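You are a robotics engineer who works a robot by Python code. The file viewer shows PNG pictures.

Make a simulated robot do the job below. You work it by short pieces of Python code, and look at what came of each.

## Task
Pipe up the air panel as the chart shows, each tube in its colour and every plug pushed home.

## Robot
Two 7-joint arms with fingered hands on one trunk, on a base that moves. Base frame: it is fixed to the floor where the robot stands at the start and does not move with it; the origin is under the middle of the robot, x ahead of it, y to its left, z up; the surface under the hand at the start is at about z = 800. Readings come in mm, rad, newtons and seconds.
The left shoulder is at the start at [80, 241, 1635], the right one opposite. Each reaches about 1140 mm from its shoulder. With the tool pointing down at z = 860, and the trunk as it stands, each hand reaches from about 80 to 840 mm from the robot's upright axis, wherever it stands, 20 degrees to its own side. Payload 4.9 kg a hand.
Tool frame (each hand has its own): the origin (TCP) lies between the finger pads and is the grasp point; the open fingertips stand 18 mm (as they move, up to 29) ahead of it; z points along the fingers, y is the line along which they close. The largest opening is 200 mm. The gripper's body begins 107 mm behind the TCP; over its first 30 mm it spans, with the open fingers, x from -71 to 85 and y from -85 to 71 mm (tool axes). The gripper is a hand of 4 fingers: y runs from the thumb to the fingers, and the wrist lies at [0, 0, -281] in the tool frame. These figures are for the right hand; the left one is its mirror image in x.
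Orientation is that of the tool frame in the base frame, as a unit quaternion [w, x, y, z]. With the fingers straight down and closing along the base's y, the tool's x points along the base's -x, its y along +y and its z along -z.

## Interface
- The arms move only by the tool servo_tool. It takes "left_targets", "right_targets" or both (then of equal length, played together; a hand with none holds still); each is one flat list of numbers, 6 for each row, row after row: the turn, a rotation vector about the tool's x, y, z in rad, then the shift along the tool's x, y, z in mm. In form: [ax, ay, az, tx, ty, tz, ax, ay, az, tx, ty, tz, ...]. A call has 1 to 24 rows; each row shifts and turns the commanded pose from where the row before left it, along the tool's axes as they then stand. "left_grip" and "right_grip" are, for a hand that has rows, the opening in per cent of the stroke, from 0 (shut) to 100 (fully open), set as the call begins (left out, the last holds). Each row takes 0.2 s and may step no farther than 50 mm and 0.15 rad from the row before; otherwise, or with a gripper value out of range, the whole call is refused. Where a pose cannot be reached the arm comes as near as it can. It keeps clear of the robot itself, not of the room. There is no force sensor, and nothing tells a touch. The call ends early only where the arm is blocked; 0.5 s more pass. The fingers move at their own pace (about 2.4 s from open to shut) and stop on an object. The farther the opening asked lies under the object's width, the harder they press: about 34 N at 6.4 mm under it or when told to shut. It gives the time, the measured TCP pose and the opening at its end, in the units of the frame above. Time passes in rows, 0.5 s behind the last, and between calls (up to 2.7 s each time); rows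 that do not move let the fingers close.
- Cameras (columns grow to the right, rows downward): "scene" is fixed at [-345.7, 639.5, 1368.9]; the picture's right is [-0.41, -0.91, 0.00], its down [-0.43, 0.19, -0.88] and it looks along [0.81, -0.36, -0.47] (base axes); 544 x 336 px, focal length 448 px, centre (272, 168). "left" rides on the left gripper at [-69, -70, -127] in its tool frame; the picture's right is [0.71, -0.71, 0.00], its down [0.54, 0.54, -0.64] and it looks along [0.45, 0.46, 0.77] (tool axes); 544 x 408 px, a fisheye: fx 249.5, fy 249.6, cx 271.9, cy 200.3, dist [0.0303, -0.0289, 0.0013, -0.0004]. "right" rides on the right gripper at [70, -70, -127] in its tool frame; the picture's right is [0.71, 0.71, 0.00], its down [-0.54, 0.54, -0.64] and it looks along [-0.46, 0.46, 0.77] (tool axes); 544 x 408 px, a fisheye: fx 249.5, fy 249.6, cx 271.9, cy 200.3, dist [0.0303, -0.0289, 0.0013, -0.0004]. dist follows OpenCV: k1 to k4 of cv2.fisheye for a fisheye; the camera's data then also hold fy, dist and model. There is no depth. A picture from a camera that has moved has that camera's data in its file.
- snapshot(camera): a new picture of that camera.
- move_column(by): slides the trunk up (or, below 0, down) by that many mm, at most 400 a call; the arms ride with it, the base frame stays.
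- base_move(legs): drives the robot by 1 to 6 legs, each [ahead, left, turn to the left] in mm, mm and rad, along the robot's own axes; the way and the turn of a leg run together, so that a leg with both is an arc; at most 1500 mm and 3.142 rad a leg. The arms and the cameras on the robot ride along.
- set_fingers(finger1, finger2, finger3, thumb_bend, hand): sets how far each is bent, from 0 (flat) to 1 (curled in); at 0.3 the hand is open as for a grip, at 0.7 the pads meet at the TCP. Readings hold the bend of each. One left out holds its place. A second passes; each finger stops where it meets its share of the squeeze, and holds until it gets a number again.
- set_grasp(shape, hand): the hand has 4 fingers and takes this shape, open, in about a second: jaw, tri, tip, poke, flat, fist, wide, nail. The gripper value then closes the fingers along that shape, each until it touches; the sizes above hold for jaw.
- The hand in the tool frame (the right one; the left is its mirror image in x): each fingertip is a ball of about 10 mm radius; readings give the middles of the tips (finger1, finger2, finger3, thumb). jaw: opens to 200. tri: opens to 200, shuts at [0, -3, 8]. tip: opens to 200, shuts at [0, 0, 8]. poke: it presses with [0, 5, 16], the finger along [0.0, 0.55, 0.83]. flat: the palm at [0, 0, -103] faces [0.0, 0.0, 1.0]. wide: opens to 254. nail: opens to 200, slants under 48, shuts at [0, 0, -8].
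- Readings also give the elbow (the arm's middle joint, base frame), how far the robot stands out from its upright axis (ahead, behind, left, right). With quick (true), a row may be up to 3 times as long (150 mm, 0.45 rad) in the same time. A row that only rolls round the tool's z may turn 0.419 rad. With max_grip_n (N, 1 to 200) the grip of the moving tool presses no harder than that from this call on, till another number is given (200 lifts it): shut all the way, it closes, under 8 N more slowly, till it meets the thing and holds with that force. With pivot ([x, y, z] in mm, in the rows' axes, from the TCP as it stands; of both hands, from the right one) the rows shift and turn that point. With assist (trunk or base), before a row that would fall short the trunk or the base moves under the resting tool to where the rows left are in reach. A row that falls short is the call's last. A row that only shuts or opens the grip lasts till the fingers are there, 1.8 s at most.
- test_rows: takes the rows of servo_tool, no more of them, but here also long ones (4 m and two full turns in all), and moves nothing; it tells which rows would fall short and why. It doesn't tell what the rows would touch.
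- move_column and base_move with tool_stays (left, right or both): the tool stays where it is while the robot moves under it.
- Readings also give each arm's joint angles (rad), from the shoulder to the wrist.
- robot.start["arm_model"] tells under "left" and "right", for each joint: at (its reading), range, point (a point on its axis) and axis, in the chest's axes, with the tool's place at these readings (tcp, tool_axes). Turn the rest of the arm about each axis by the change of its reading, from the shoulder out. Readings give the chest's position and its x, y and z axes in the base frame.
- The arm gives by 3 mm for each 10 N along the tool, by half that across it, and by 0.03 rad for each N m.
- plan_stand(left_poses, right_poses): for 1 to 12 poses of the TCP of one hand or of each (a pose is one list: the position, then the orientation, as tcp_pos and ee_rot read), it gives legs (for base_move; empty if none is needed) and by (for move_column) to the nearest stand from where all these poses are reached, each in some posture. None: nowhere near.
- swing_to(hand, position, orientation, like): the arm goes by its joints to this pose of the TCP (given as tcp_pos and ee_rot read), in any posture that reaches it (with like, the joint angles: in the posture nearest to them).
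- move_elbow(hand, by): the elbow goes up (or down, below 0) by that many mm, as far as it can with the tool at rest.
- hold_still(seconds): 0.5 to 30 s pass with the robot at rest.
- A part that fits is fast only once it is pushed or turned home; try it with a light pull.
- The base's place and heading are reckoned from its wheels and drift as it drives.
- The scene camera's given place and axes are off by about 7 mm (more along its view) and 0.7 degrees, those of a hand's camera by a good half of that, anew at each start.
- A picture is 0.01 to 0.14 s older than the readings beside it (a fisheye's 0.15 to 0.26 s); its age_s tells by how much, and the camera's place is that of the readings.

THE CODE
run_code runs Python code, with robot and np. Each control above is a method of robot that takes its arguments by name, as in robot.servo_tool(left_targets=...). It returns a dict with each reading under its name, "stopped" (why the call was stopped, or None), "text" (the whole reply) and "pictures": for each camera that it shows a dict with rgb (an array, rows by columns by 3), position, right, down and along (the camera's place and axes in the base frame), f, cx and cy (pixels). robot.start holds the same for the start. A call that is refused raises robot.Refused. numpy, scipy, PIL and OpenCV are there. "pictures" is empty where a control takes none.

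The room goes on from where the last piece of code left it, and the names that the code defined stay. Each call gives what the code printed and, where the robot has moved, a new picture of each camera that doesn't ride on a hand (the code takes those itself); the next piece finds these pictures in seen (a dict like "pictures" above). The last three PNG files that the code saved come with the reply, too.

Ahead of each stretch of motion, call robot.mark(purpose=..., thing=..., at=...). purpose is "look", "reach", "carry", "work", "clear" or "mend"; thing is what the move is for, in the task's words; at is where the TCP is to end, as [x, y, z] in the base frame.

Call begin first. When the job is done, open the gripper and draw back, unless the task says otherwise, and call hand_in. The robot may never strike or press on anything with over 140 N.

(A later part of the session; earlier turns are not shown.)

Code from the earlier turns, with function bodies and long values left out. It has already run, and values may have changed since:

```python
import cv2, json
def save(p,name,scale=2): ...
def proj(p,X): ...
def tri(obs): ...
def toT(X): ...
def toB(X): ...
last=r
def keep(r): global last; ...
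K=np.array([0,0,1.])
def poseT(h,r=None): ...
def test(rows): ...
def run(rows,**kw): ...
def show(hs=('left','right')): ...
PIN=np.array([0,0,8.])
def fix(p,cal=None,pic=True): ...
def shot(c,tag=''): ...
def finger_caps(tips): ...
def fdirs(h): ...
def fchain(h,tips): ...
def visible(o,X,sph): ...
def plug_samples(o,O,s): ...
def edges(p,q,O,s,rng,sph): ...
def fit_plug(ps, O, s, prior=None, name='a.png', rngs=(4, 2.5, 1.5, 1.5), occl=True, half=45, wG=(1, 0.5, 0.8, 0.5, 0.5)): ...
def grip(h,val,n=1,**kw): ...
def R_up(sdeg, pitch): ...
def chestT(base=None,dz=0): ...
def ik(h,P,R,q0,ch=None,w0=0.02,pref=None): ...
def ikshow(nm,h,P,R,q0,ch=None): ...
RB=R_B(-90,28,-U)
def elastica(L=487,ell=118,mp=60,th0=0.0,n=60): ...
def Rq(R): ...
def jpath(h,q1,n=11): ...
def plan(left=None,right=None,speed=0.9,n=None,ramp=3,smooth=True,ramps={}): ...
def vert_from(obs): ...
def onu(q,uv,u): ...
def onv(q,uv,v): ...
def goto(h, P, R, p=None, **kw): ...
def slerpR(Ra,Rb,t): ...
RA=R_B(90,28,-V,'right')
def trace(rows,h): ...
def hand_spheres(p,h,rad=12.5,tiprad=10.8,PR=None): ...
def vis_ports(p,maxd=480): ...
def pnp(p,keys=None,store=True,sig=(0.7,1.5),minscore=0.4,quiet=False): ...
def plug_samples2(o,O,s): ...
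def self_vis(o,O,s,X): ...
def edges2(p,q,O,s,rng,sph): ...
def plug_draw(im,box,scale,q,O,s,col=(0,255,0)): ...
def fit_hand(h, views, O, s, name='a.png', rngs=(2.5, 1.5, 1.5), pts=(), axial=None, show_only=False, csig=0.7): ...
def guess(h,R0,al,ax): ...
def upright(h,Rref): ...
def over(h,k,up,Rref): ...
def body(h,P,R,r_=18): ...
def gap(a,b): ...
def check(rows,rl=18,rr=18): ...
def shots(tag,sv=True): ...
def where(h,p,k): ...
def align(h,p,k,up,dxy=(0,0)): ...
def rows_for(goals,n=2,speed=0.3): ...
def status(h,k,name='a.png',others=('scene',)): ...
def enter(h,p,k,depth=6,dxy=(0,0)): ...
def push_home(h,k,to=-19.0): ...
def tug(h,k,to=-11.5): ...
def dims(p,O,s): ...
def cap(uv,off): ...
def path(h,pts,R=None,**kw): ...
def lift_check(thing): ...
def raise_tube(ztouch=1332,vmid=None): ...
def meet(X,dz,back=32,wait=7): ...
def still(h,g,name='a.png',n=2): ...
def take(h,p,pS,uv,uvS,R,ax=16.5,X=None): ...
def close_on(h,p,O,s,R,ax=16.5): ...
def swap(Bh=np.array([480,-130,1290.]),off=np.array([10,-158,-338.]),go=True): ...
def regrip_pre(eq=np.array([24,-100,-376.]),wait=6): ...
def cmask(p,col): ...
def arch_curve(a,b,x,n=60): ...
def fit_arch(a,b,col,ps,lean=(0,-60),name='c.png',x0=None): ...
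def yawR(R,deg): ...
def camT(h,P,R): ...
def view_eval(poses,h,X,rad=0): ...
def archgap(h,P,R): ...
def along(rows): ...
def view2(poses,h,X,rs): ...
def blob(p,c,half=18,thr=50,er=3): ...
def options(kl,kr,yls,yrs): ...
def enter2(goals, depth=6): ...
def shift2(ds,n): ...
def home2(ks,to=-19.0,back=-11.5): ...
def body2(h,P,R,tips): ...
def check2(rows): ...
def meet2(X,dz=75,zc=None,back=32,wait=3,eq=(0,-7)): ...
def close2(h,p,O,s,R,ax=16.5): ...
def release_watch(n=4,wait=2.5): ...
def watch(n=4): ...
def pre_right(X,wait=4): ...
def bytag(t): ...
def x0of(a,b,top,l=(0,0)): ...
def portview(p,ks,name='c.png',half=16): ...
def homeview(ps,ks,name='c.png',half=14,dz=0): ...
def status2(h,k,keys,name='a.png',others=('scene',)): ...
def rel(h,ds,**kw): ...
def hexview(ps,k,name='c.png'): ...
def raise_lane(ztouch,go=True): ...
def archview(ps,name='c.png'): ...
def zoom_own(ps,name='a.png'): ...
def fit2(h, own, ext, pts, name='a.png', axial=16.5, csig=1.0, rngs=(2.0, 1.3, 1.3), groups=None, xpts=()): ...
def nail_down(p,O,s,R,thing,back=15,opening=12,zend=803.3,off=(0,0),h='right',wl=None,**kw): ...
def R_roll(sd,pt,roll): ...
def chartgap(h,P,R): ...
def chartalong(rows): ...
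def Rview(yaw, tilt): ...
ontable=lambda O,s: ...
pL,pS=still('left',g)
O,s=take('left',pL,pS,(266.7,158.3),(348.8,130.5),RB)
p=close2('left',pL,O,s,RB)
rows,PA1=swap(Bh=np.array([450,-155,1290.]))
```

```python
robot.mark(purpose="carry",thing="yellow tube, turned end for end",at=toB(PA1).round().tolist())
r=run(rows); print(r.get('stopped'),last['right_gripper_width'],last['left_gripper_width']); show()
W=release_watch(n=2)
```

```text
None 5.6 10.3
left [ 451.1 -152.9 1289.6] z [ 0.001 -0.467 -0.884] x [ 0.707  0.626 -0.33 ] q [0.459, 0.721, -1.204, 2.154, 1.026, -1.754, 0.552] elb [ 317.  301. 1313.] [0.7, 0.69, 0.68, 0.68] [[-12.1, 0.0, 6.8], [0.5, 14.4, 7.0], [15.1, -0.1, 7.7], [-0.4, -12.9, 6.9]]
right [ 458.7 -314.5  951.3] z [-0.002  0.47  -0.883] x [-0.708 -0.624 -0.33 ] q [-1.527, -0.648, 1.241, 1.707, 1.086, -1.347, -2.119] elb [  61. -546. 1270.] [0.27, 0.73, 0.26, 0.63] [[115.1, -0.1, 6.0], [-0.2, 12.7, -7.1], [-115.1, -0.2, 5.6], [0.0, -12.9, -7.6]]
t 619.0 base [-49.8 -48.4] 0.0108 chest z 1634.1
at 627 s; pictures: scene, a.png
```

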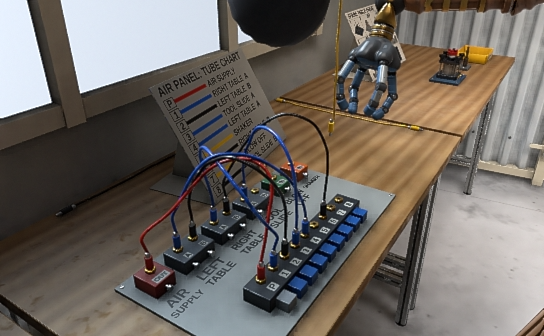

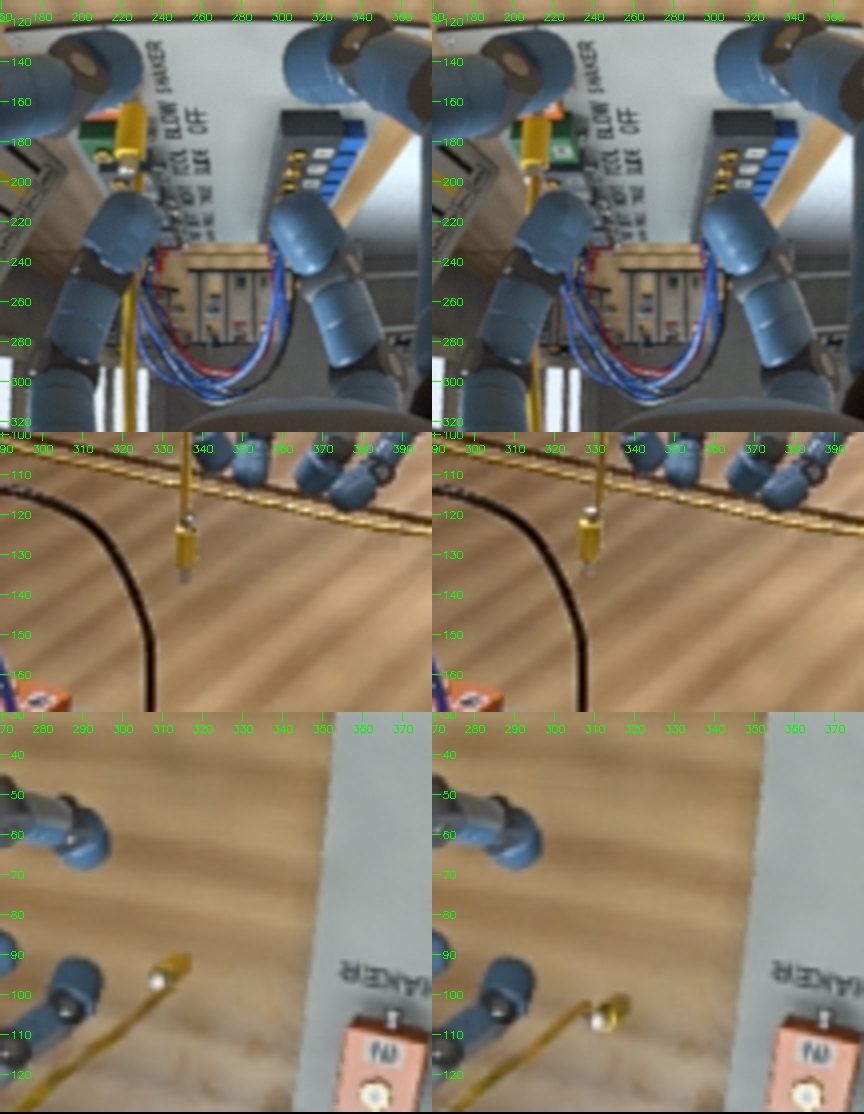

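```python
Xs=[]
for (a,b,c),u in zip(W,[((224,174),(335.7,128.2),(313,94)),((210.5,180),(328.7,126.3),(313.5,104.5))]):
    X,e=tri([(fix(a),u[0]),(fix(b),u[1]),(fix(c),u[2])]); Xs.append(toT(X)); print(toT(X).round(1),e)
X=np.mean(Xs,0); print(X)
g=X+K*3; ikshow('grasp','right',g-RA@PIN,RA,last['right_joint angles'])
rows=plan(right=[(g-RA[:,2]*32-RA@PIN,RA),(g-RA@PIN,RA)],speed=0.4); test(rows)
```

```text
[ 497.8 -253.8  915.9] [array([ 4. , -0.3]), array([-0.6,  0.3]), array([-1. ,  1.2])]
[ 515.4 -248.7  919.9] [array([ 0.8, -0.1]), array([-0.6, -0.1]), array([-0.3, -0.3])]
[ 506.62308589 -251.23373673  917.86257036]
grasp [-1.78 -0.6   1.37  1.56  1.06 -1.29 -2.07] err 0.0 elb [ 122. -518. 1259.]
8 rows; every row is in reach
right fingertips at the last pose, as now bent (base frame): [[550.0, 20.0, 907.0], [519.0, 68.0, 937.0], [573.0, 101.0, 937.0], [603.0, 54.0, 907.0]]
at 630 s; pictures: scene
```

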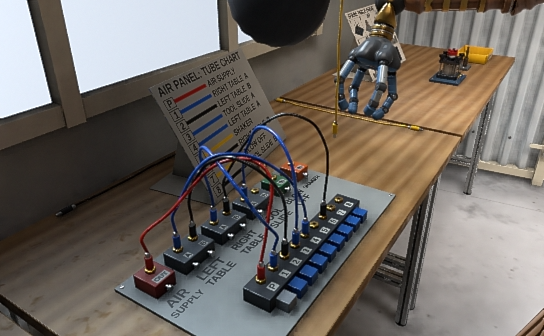

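```python
g=pre_right(X,wait=3); pR,pS=still('right',g); show(('right',))
```

```text
right [ 507.7 -269.1  956.9] z [-0.002  0.466 -0.885] x [-0.707 -0.626 -0.328] q [-1.737, -0.62, 1.368, 1.644, 1.065, -1.344, -2.042] elb [ 112. -525. 1268.] [0.56, 0.56, 0.56, 0.56] [[44.0, 0.4, 7.8], [-0.2, 44.7, 8.5], [-44.3, -0.5, 8.0], [-0.4, -44.6, 8.8]]
t 635.6 base [-49.8 -48.4] 0.0108 chest z 1634.1
at 636 s; pictures: scene, a.png
```

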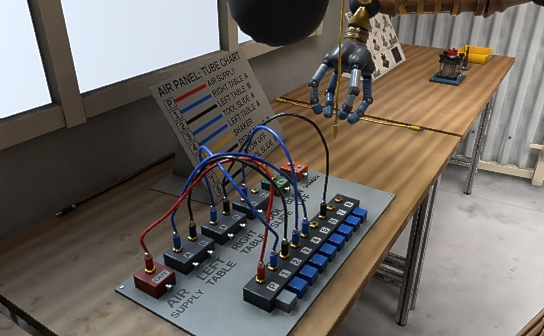

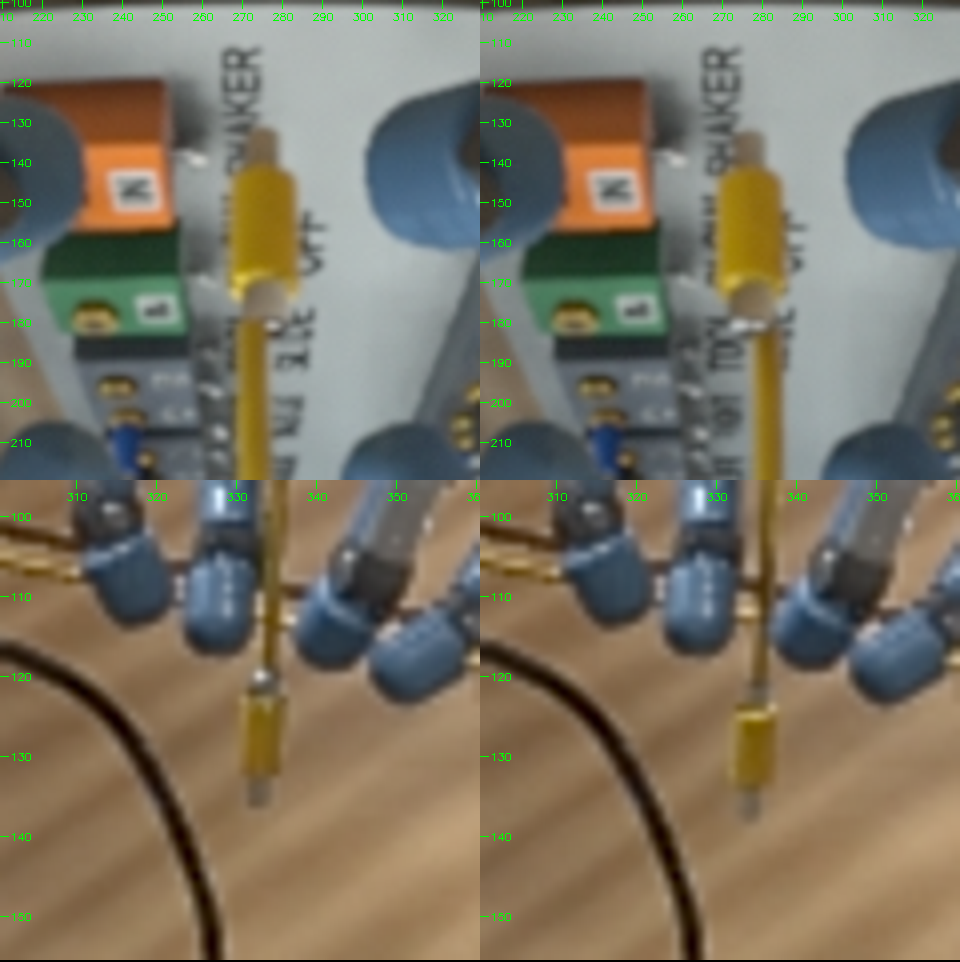

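```python
keep(robot.hold_still(seconds=2.0)); pR,pS=still('right',g)
```

```text
at 641 s; pictures: scene, a.png
```

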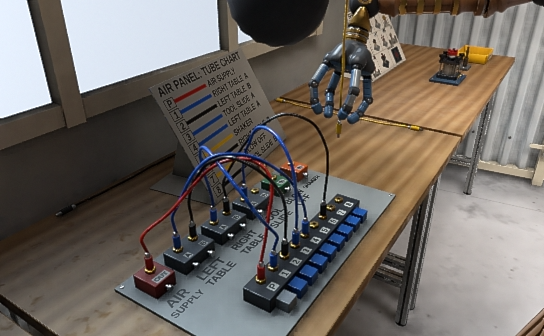

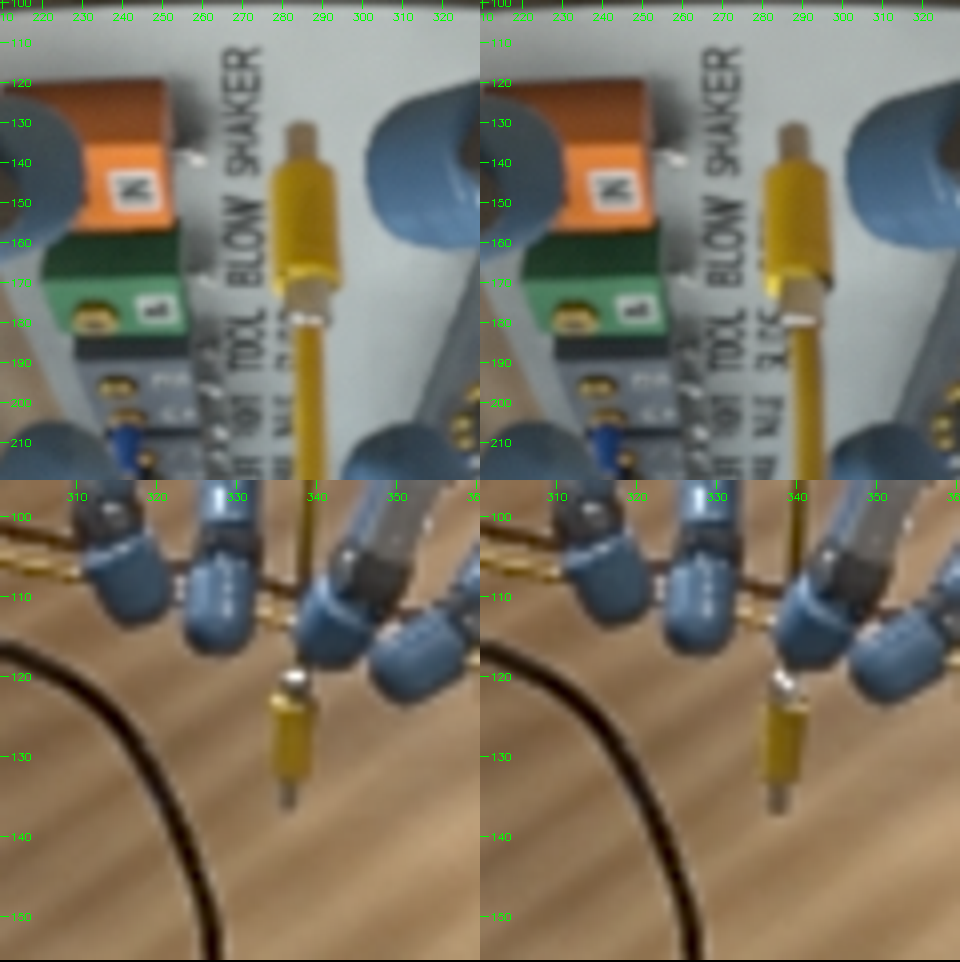

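```python
keep(robot.hold_still(seconds=2.0)); pR,pS=still('right',g); pL=shot('left','creep'); save(pL,'left.png'); print(last['left_fingertips'],last['left_gripper_width'])
```

```text
[[-8.9, -1.5, 6.1], [-4.8, 13.3, 6.5], [15.4, 3.4, 7.7], [-0.2, -12.0, 5.8]] 11.1
at 647 s; pictures: scene, a.png, left.png
```

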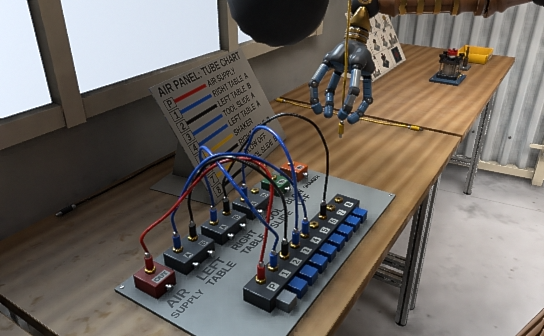

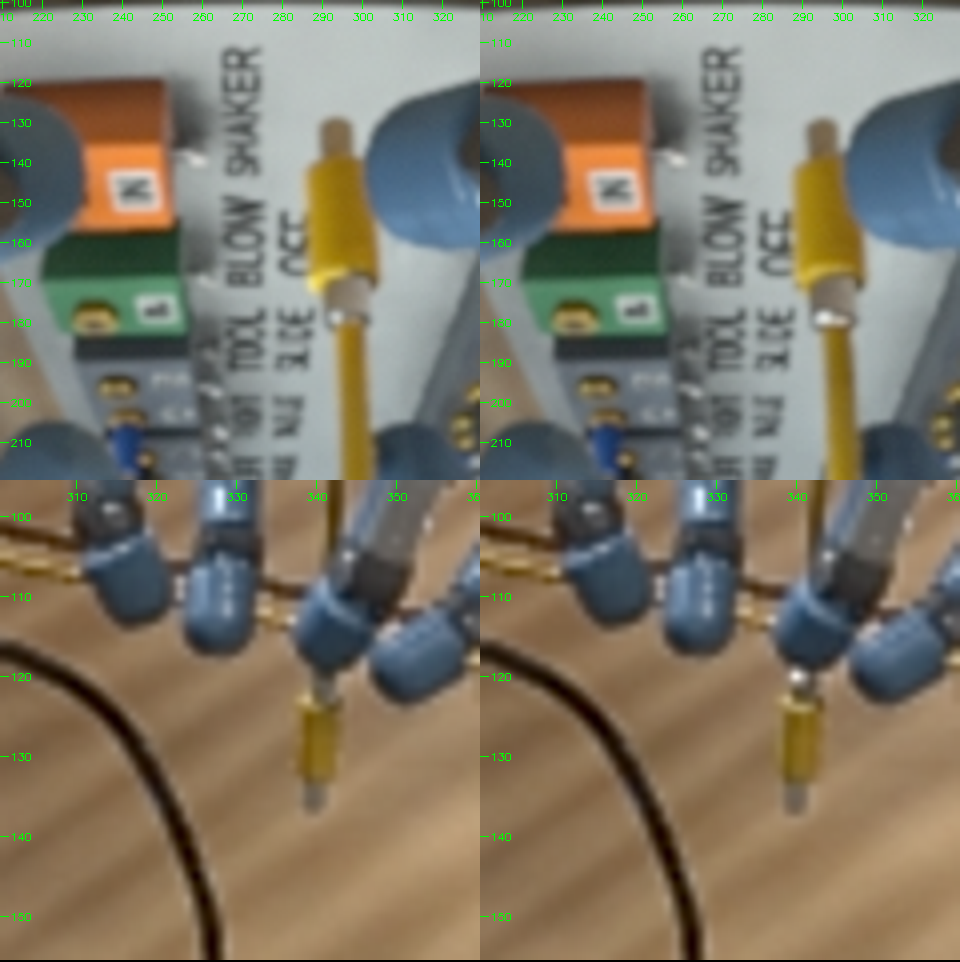

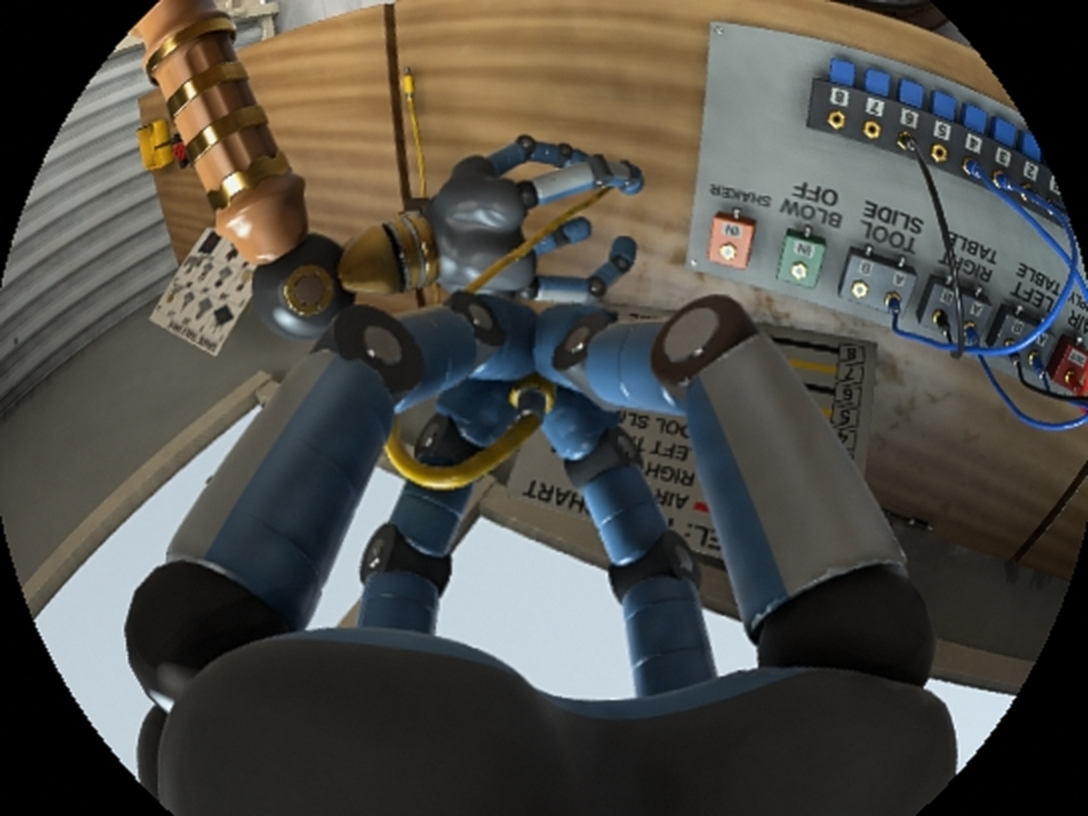

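```python
X,e=tri([(fix(pR),(296.0,155.5)),(fix(pS),(340.3,128.0))]); X=toT(X); print(X.round(1),e)
p=close2('right',pR,X-13*K,-K,RA); pR=p; pL=shot('left','both held ye1'); pS=shot('scene','both held ye1'); show()
zoom_own([(pR,(240,150,300,215)),(pL,(235,155,295,220))],'a.png')
```

```text
[ 484.3 -254.9  920. ] [array([ 0.5, -0.2]), array([-0.1, -0.1])]
right width 0.1 [[10.4, 0.8, 13.7], [-0.4, 12.3, 13.8], [-10.1, 1.2, 13.4], [0.0, -9.8, 12.6]]
right O [ 0.27 -0.29 26.05] s [ 0.093 -0.125  0.988] tilt 9.0 tip [ 1.48 -1.92 38.89] sd tip [0.82 0.63 1.06] sd ang [1.1 1. ] axial 12.7 off [ 1.1 -0.  -0.1] n [25]
left [ 449.3 -154.  1289.4] z [ 0.001 -0.467 -0.884] x [ 0.707  0.626 -0.33 ] q [0.456, 0.723, -1.203, 2.155, 1.026, -1.756, 0.555] elb [ 318.  300. 1310.] [0.71, 0.72, 0.69, 0.67] [[-8.0, -3.8, 4.9], [-11.1, 5.4, 4.0], [14.1, 8.2, 6.9], [0.3, -9.3, 4.9]]
right [ 483.5 -258.7  929.3] z [ 0.005  0.471 -0.882] x [-0.705 -0.624 -0.337] q [-1.662, -0.59, 1.278, 1.639, 1.033, -1.297, -2.068] elb [  96. -517. 1256.] [0.66, 0.65, 0.66, 0.71] [[10.4, 0.8, 13.7], [-0.4, 12.3, 13.8], [-10.1, 1.2, 13.4], [0.0, -9.8, 12.6]]
t 651.1 base [-49.8 -48.4] 0.0108 chest z 1634.1
at 652 s; pictures: scene, b.png, a.png
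```

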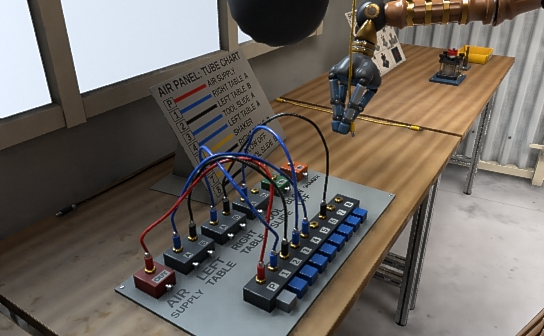

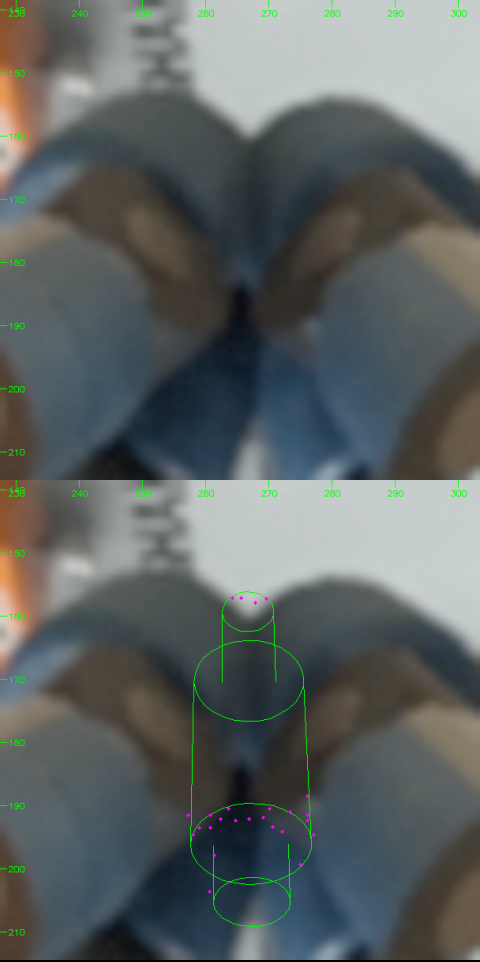

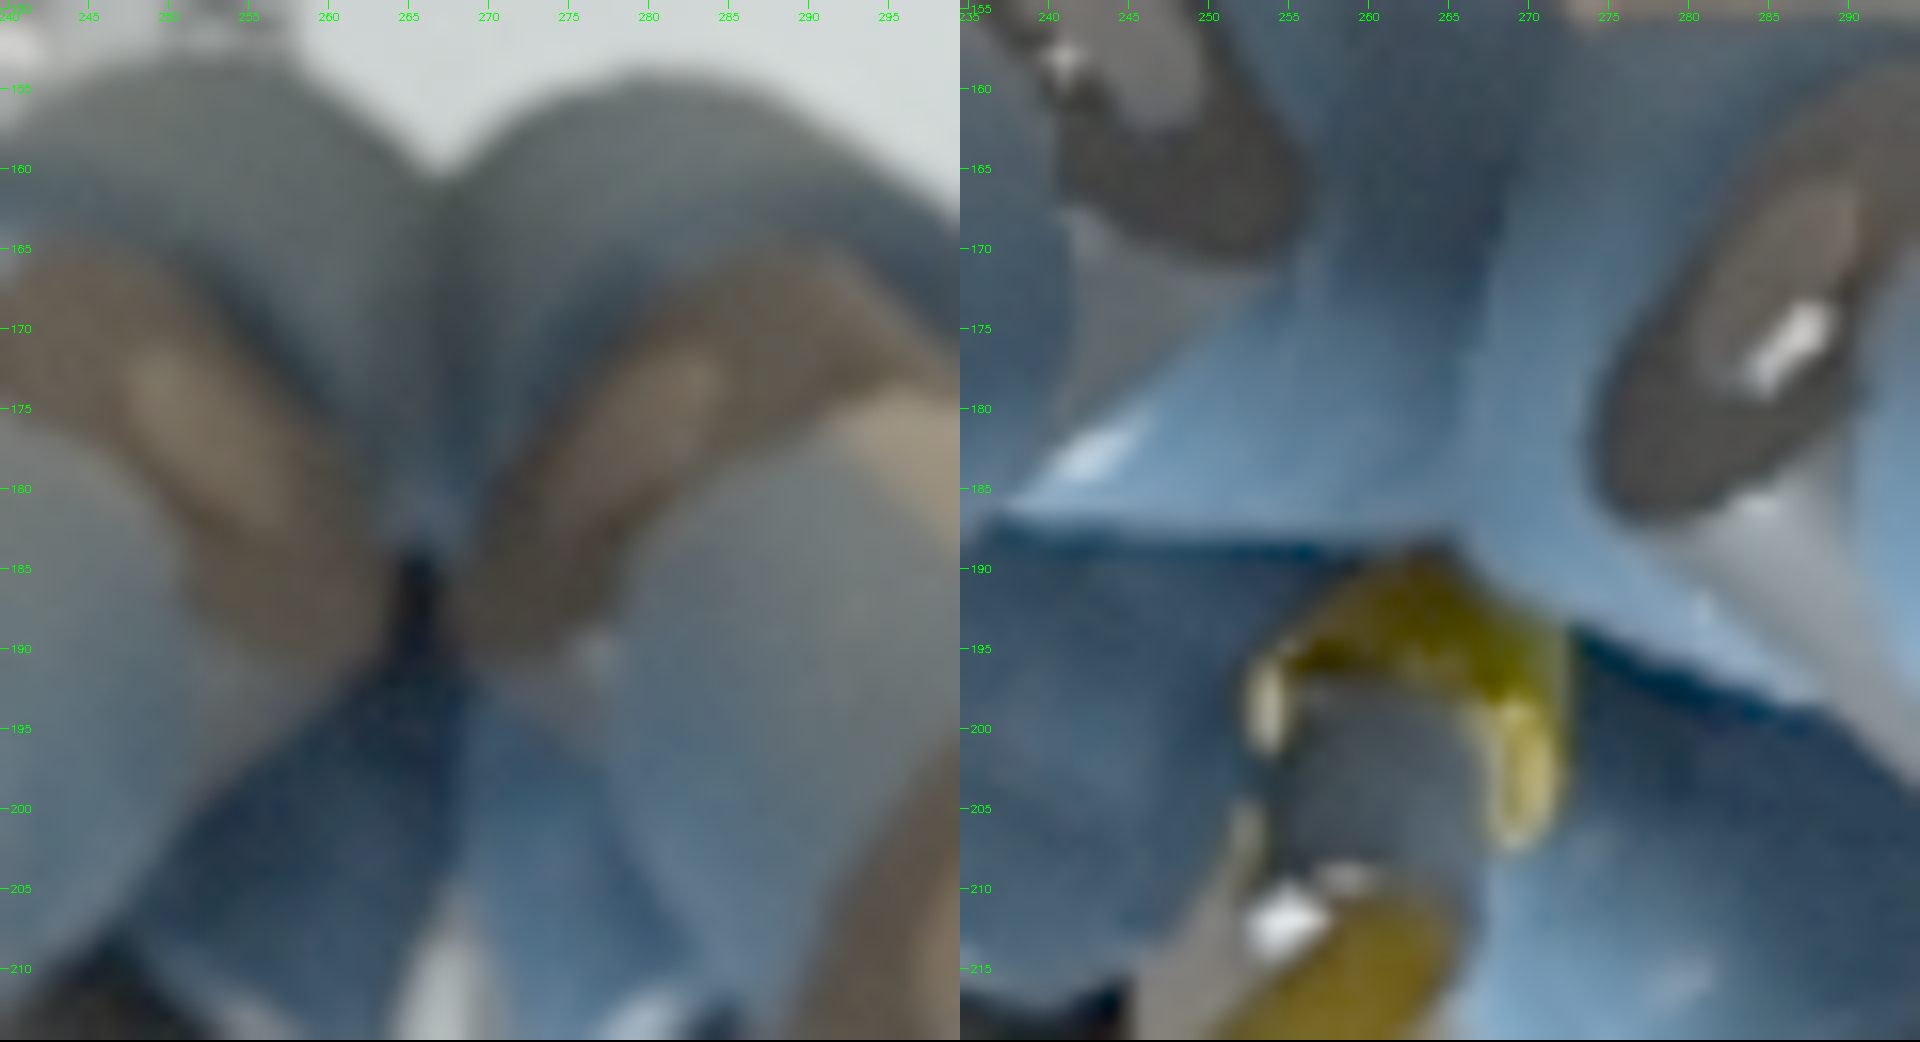

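```python
robot.mark(purpose="mend",thing="hold on the yellow tube's plug",at=toB(poseT('left')[0]).round().tolist())
r=grip('left',0,max_grip_n=8); print(last['left_fingertips'],last['left_gripper_width'])
pL,pR,pS=shots('eased')
```

```text
[[-9.1, -3.6, 6.1], [-10.9, 6.9, 4.2], [14.8, 5.0, 7.7], [-0.1, -10.0, 5.3]] 9.9
at 654 s; pictures: scene, left.png, right.png, scene.png
```

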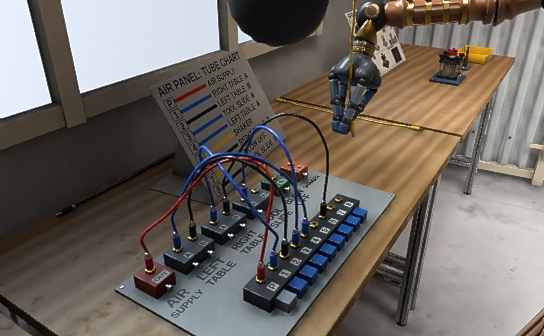

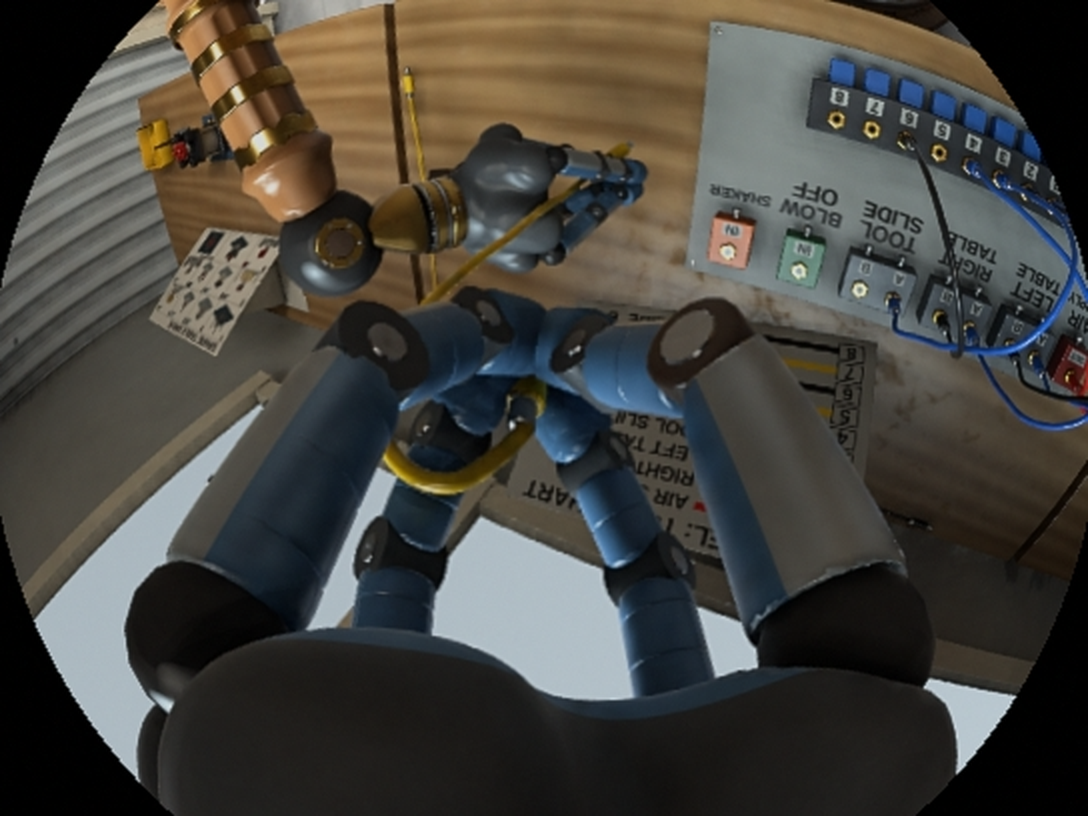

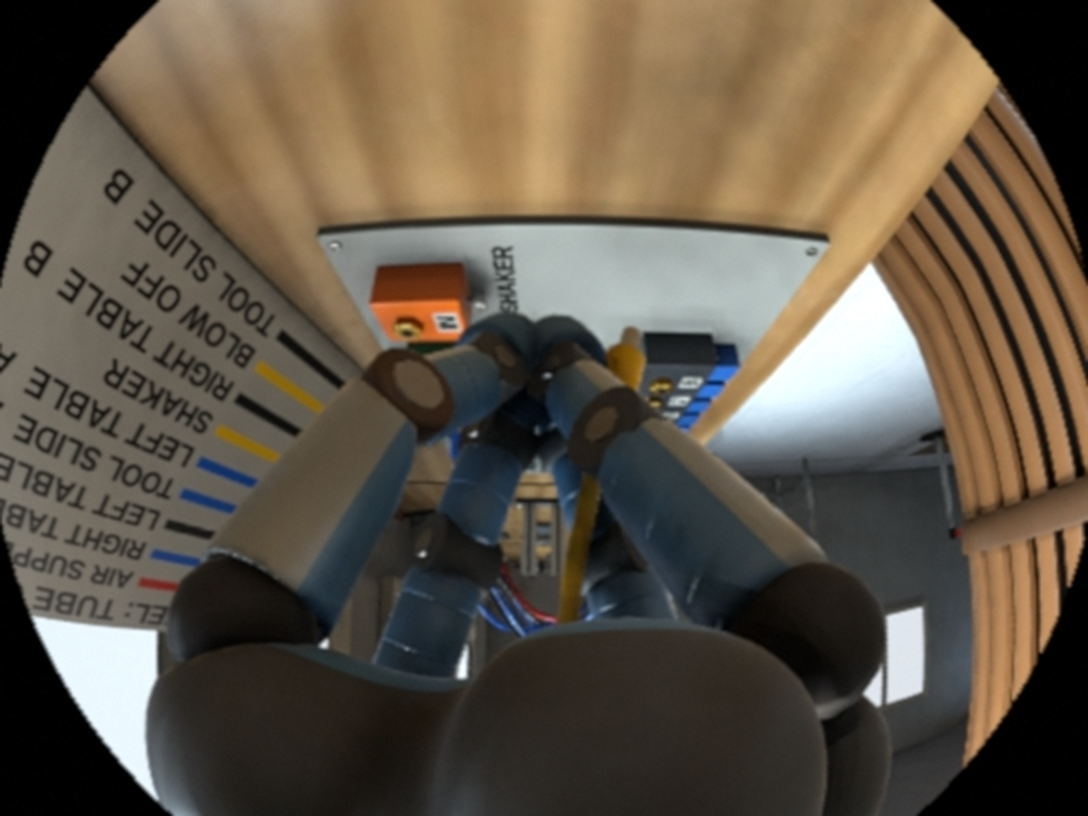

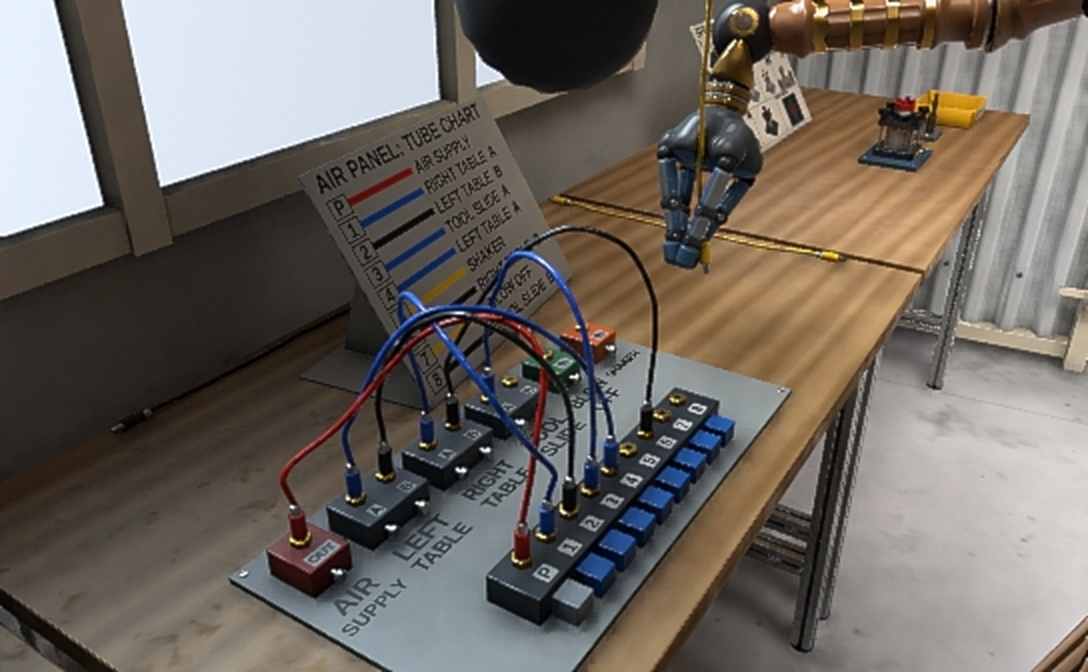

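```python
X,e=tri([(fix(pR),(313.0,183)),(fix(pS),(352.5,127.5))]); X=toT(X); print(X.round(1),e)
P,R=poseT('right'); Pt=np.array([X[0]-5,P[1]-6,P[2]+8])
robot.mark(purpose="mend",thing="the yellow tube's second plug",at=toB(Pt).round().tolist())
r=run(plan(right=[(Pt,RA)],n=6,ramp=1.5),right_grip=40)
keep(robot.hold_still(seconds=1.0)); pR,pS=still('right',Pt); print(last['left_fingertips'],last['left_gripper_width']); show(('right',))
```

```text
[ 453.7 -263.3  925.1] [array([-1. ,  0.3]), array([0.3, 0.1])]
[[-10.3, -1.8, 6.4], [-7.3, 11.0, 6.6], [17.2, -0.8, 8.7], [-0.1, -9.9, 7.1]] 9.1
right [ 449.2 -265.2  937.5] z [-0.     0.469 -0.883] x [-0.708 -0.624 -0.331] q [-1.532, -0.616, 1.164, 1.738, 1.023, -1.307, -2.042] elb [  62. -533. 1261.] [0.54, 0.54, 0.54, 0.54] [[49.5, 0.3, 7.4], [0.5, 49.9, 8.0], [-49.3, 0.6, 8.0], [0.0, -48.8, 8.0]]
t 657.5 base [-49.8 -48.4] 0.0108 chest z 1634.1
at 658 s; pictures: scene, a.png
```

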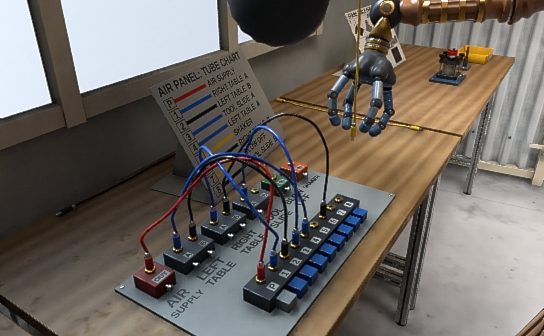

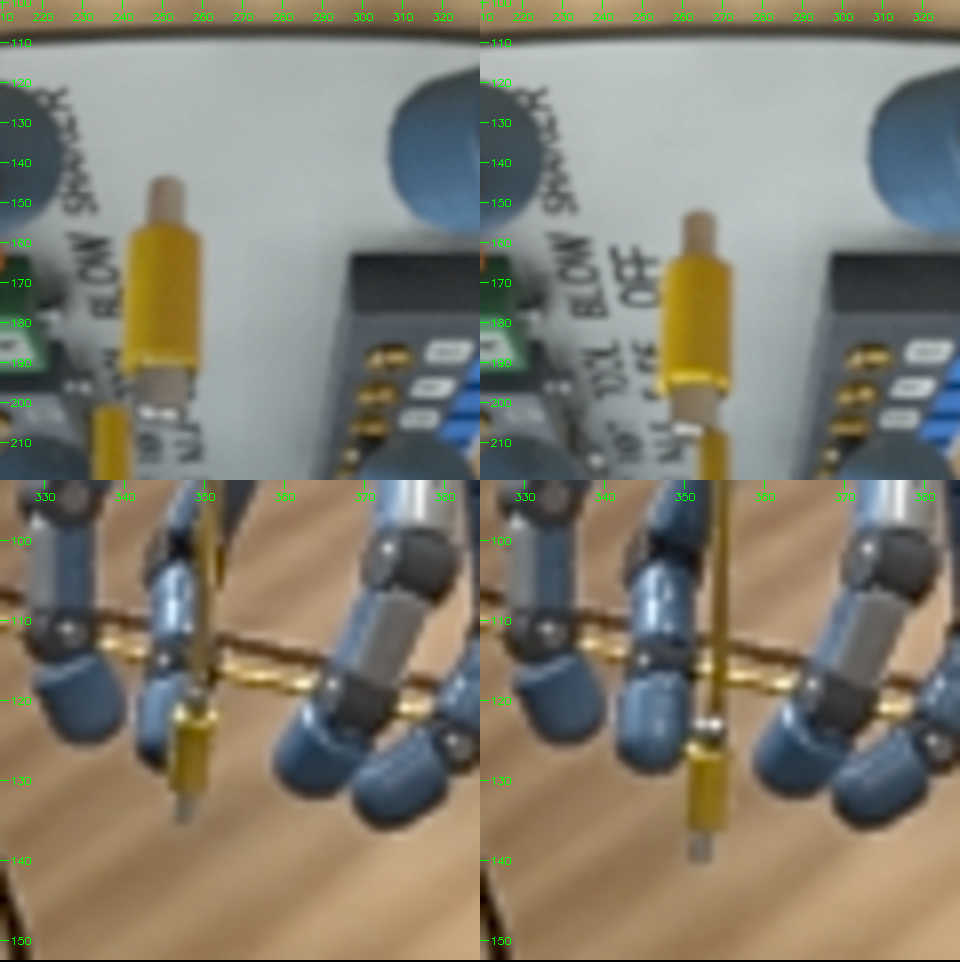

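```python
from scipy import ndimage as ndi
def yblob(p,c,half,minw):
    a=np.asarray(p['rgb']).astype(float); x0,y0=int(c[0])-half,int(c[1])-half; a=a[y0:y0+2*half,x0:x0+2*half]
    a=cv2.resize(a,None,fx=4,fy=4,interpolation=cv2.INTER_LINEAR)
    m=((a[...,2]<0.42*a[...,1])&(a[...,1]>0.62*a[...,0])&(a[...,0]>50)).astype(np.uint8)
    k=int(minw*4)|1; m=cv2.morphologyEx(m,cv2.MORPH_OPEN,cv2.getStructuringElement(cv2.MORPH_ELLIPSE,(k,k)))
    L,n=ndi.label(m)
    if not n: return None
    i=np.argmax(ndi.sum(m,L,range(1,n+1)))+1; y,x=ndi.center_of_mass(L==i); return np.array([x0+(x+0.5)/4-0.5,y0+(y+0.5)/4-0.5])
def ytrack(h,g,n=3,dt=0.5):
    out=[]
    for i in range(n):
        if i: keep(robot.hold_still(seconds=dt))
        p=shot(h,'pre'); pS=shot('scene','pre'); a=yblob(p,proj(fix(p),toB(g)),60,10); b=yblob(pS,proj(fix(pS),toB(g)),25,3.2)
        if a is None or b is None: print('no blob',a,b); continue
        X,e=tri([(fix(p),a),(fix(pS),b)]); out.append(toT(X)); print(last['time'],a.round(1),b.round(1),toT(X).round(1),e)
    return np.array(out),p,pS
keep(robot.hold_still(seconds=2.0))
Xs,pR,pS=ytrack('right',np.array([452,-260,925.]),4); print(last['left_fingertips'],last['left_gripper_width'])
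```

```text
662.4 [244.3 179.5] [348.6 129.7] [ 463.3 -254.8  921.8] [array([ 3.2, -1.9]), array([-0.9, -0.6])]
663.1 [260.1 175. ] [349.6 129.7] [ 456.1 -254.6  920.7] [array([-2.7,  1.4]), array([0.8, 0.5])]
663.9 [250.2 176.6] [351.5 129.5] [ 458.2 -259.8  921.9] [array([ 3.8, -2.1]), array([-1. , -0.7])]
664.6 [257.4 177. ] [348.9 130.3] [ 457.4 -251.3  920.3] [array([-1.5,  0.8]), array([0.4, 0.3])]
[[-10.3, -1.8, 6.4], [-7.9, 12.1, 6.9], [17.3, -2.4, 9.6], [-0.1, -9.4, 5.7]] 9.0
at 665 s; pictures: scene
```

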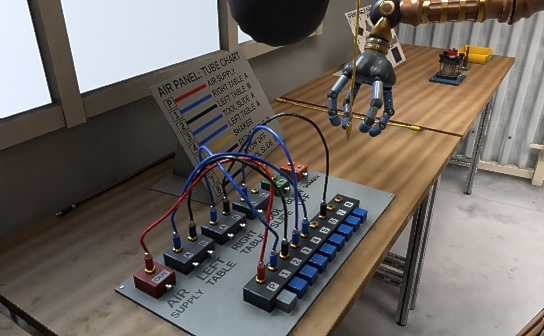

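```python
keep(robot.hold_still(seconds=1.0))
Xs,pR,pS=ytrack('right',np.array([458,-255,921.]),2); X=Xs.mean(0)
if np.linalg.norm(X-[458.5,-255,921])<5:
    X=(X*2+np.array([458.5,-255,921]))/3
    pR=close2('right',pR,X-13*K,-K,RA); pL=shot('left','both held ye1'); pS=shot('scene','both held ye1'); show()
    zoom_own([(pR,(240,150,300,215)),(pL,(235,155,295,220))],'a.png')
```

```text
668.5 [264.2 176.9] [351.8 130.3] [ 451.6 -254.3  921.1] [array([-0.6,  0.3]), array([0.2, 0.1])]
669.2 [254.9 174.4] [352.1 129.9] [ 455.7 -260.1  920.7] [array([ 2.7, -1.4]), array([-0.7, -0.5])]
at 669 s; pictures: scene
```

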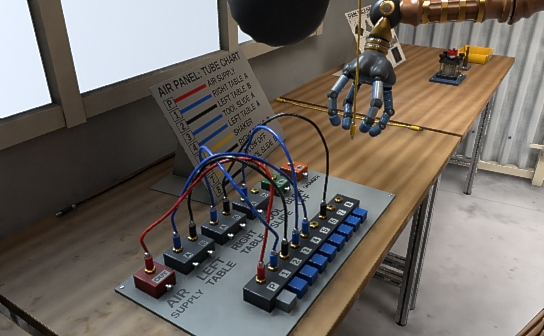

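```python
Xs,pR,pS=ytrack('right',np.array([454,-257,921.]),2); X=Xs.mean(0)
if np.linalg.norm(X-[453.6,-257,921])<9:
    X=(X*3+np.array([453.6,-257,921]))/4
    pR=close2('right',pR,X-13*K,-K,RA); pL=shot('left','both held ye1'); pS=shot('scene','both held ye1'); show()
    zoom_own([(pR,(240,150,300,215)),(pL,(235,155,295,220))],'a.png')
```

```text
669.2 [256.9 175.6] [351.9 130.8] [ 454.6 -256.3  919.8] [array([ 2.6, -1.4]), array([-0.7, -0.4])]
672.8 [258.5 175.4] [351.9 129.3] [ 454.5 -259.4  922. ] [array([ 0.8, -0.4]), array([-0.2, -0.1])]
right width 9.8 [[16.3, 0.6, 8.6], [0.3, 14.3, 6.6], [-10.1, -1.2, 7.6], [0.5, -11.9, 6.7]]
right O [ 2.33 -1.23 23.45] s [ 0.127 -0.135  0.983] tilt 10.7 tip [ 3.98 -2.98 36.23] sd tip [0.56 0.53 0.93] sd ang [0.8 0.8] axial 16.0 off [ 2.8  0.3 -0.3] n [37]
left [ 449.3 -154.  1289.4] z [ 0.001 -0.467 -0.884] x [ 0.707  0.626 -0.33 ] q [0.456, 0.723, -1.203, 2.154, 1.026, -1.756, 0.555] elb [ 318.  300. 1310.] [0.7, 0.7, 0.67, 0.68] [[-8.9, 0.0, 6.6], [-7.9, 12.1, 6.9], [15.9, -4.0, 8.3], [-0.1, -9.4, 5.7]]
right [ 453.7 -260.8  932.5] z [-0.003  0.47  -0.883] x [-0.706 -0.626 -0.331] q [-1.557, -0.606, 1.18, 1.712, 1.023, -1.302, -2.051] elb [  65. -526. 1259.] [0.68, 0.69, 0.7, 0.68] [[16.3, 0.6, 8.6], [0.3, 14.3, 6.6], [-10.1, -1.2, 7.6], [0.5, -11.9, 6.7]]
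t 676.0 base [-49.8 -48.4] 0.0108 chest z 1635.0
at 677 s; pictures: scene, b.png, a.png
```

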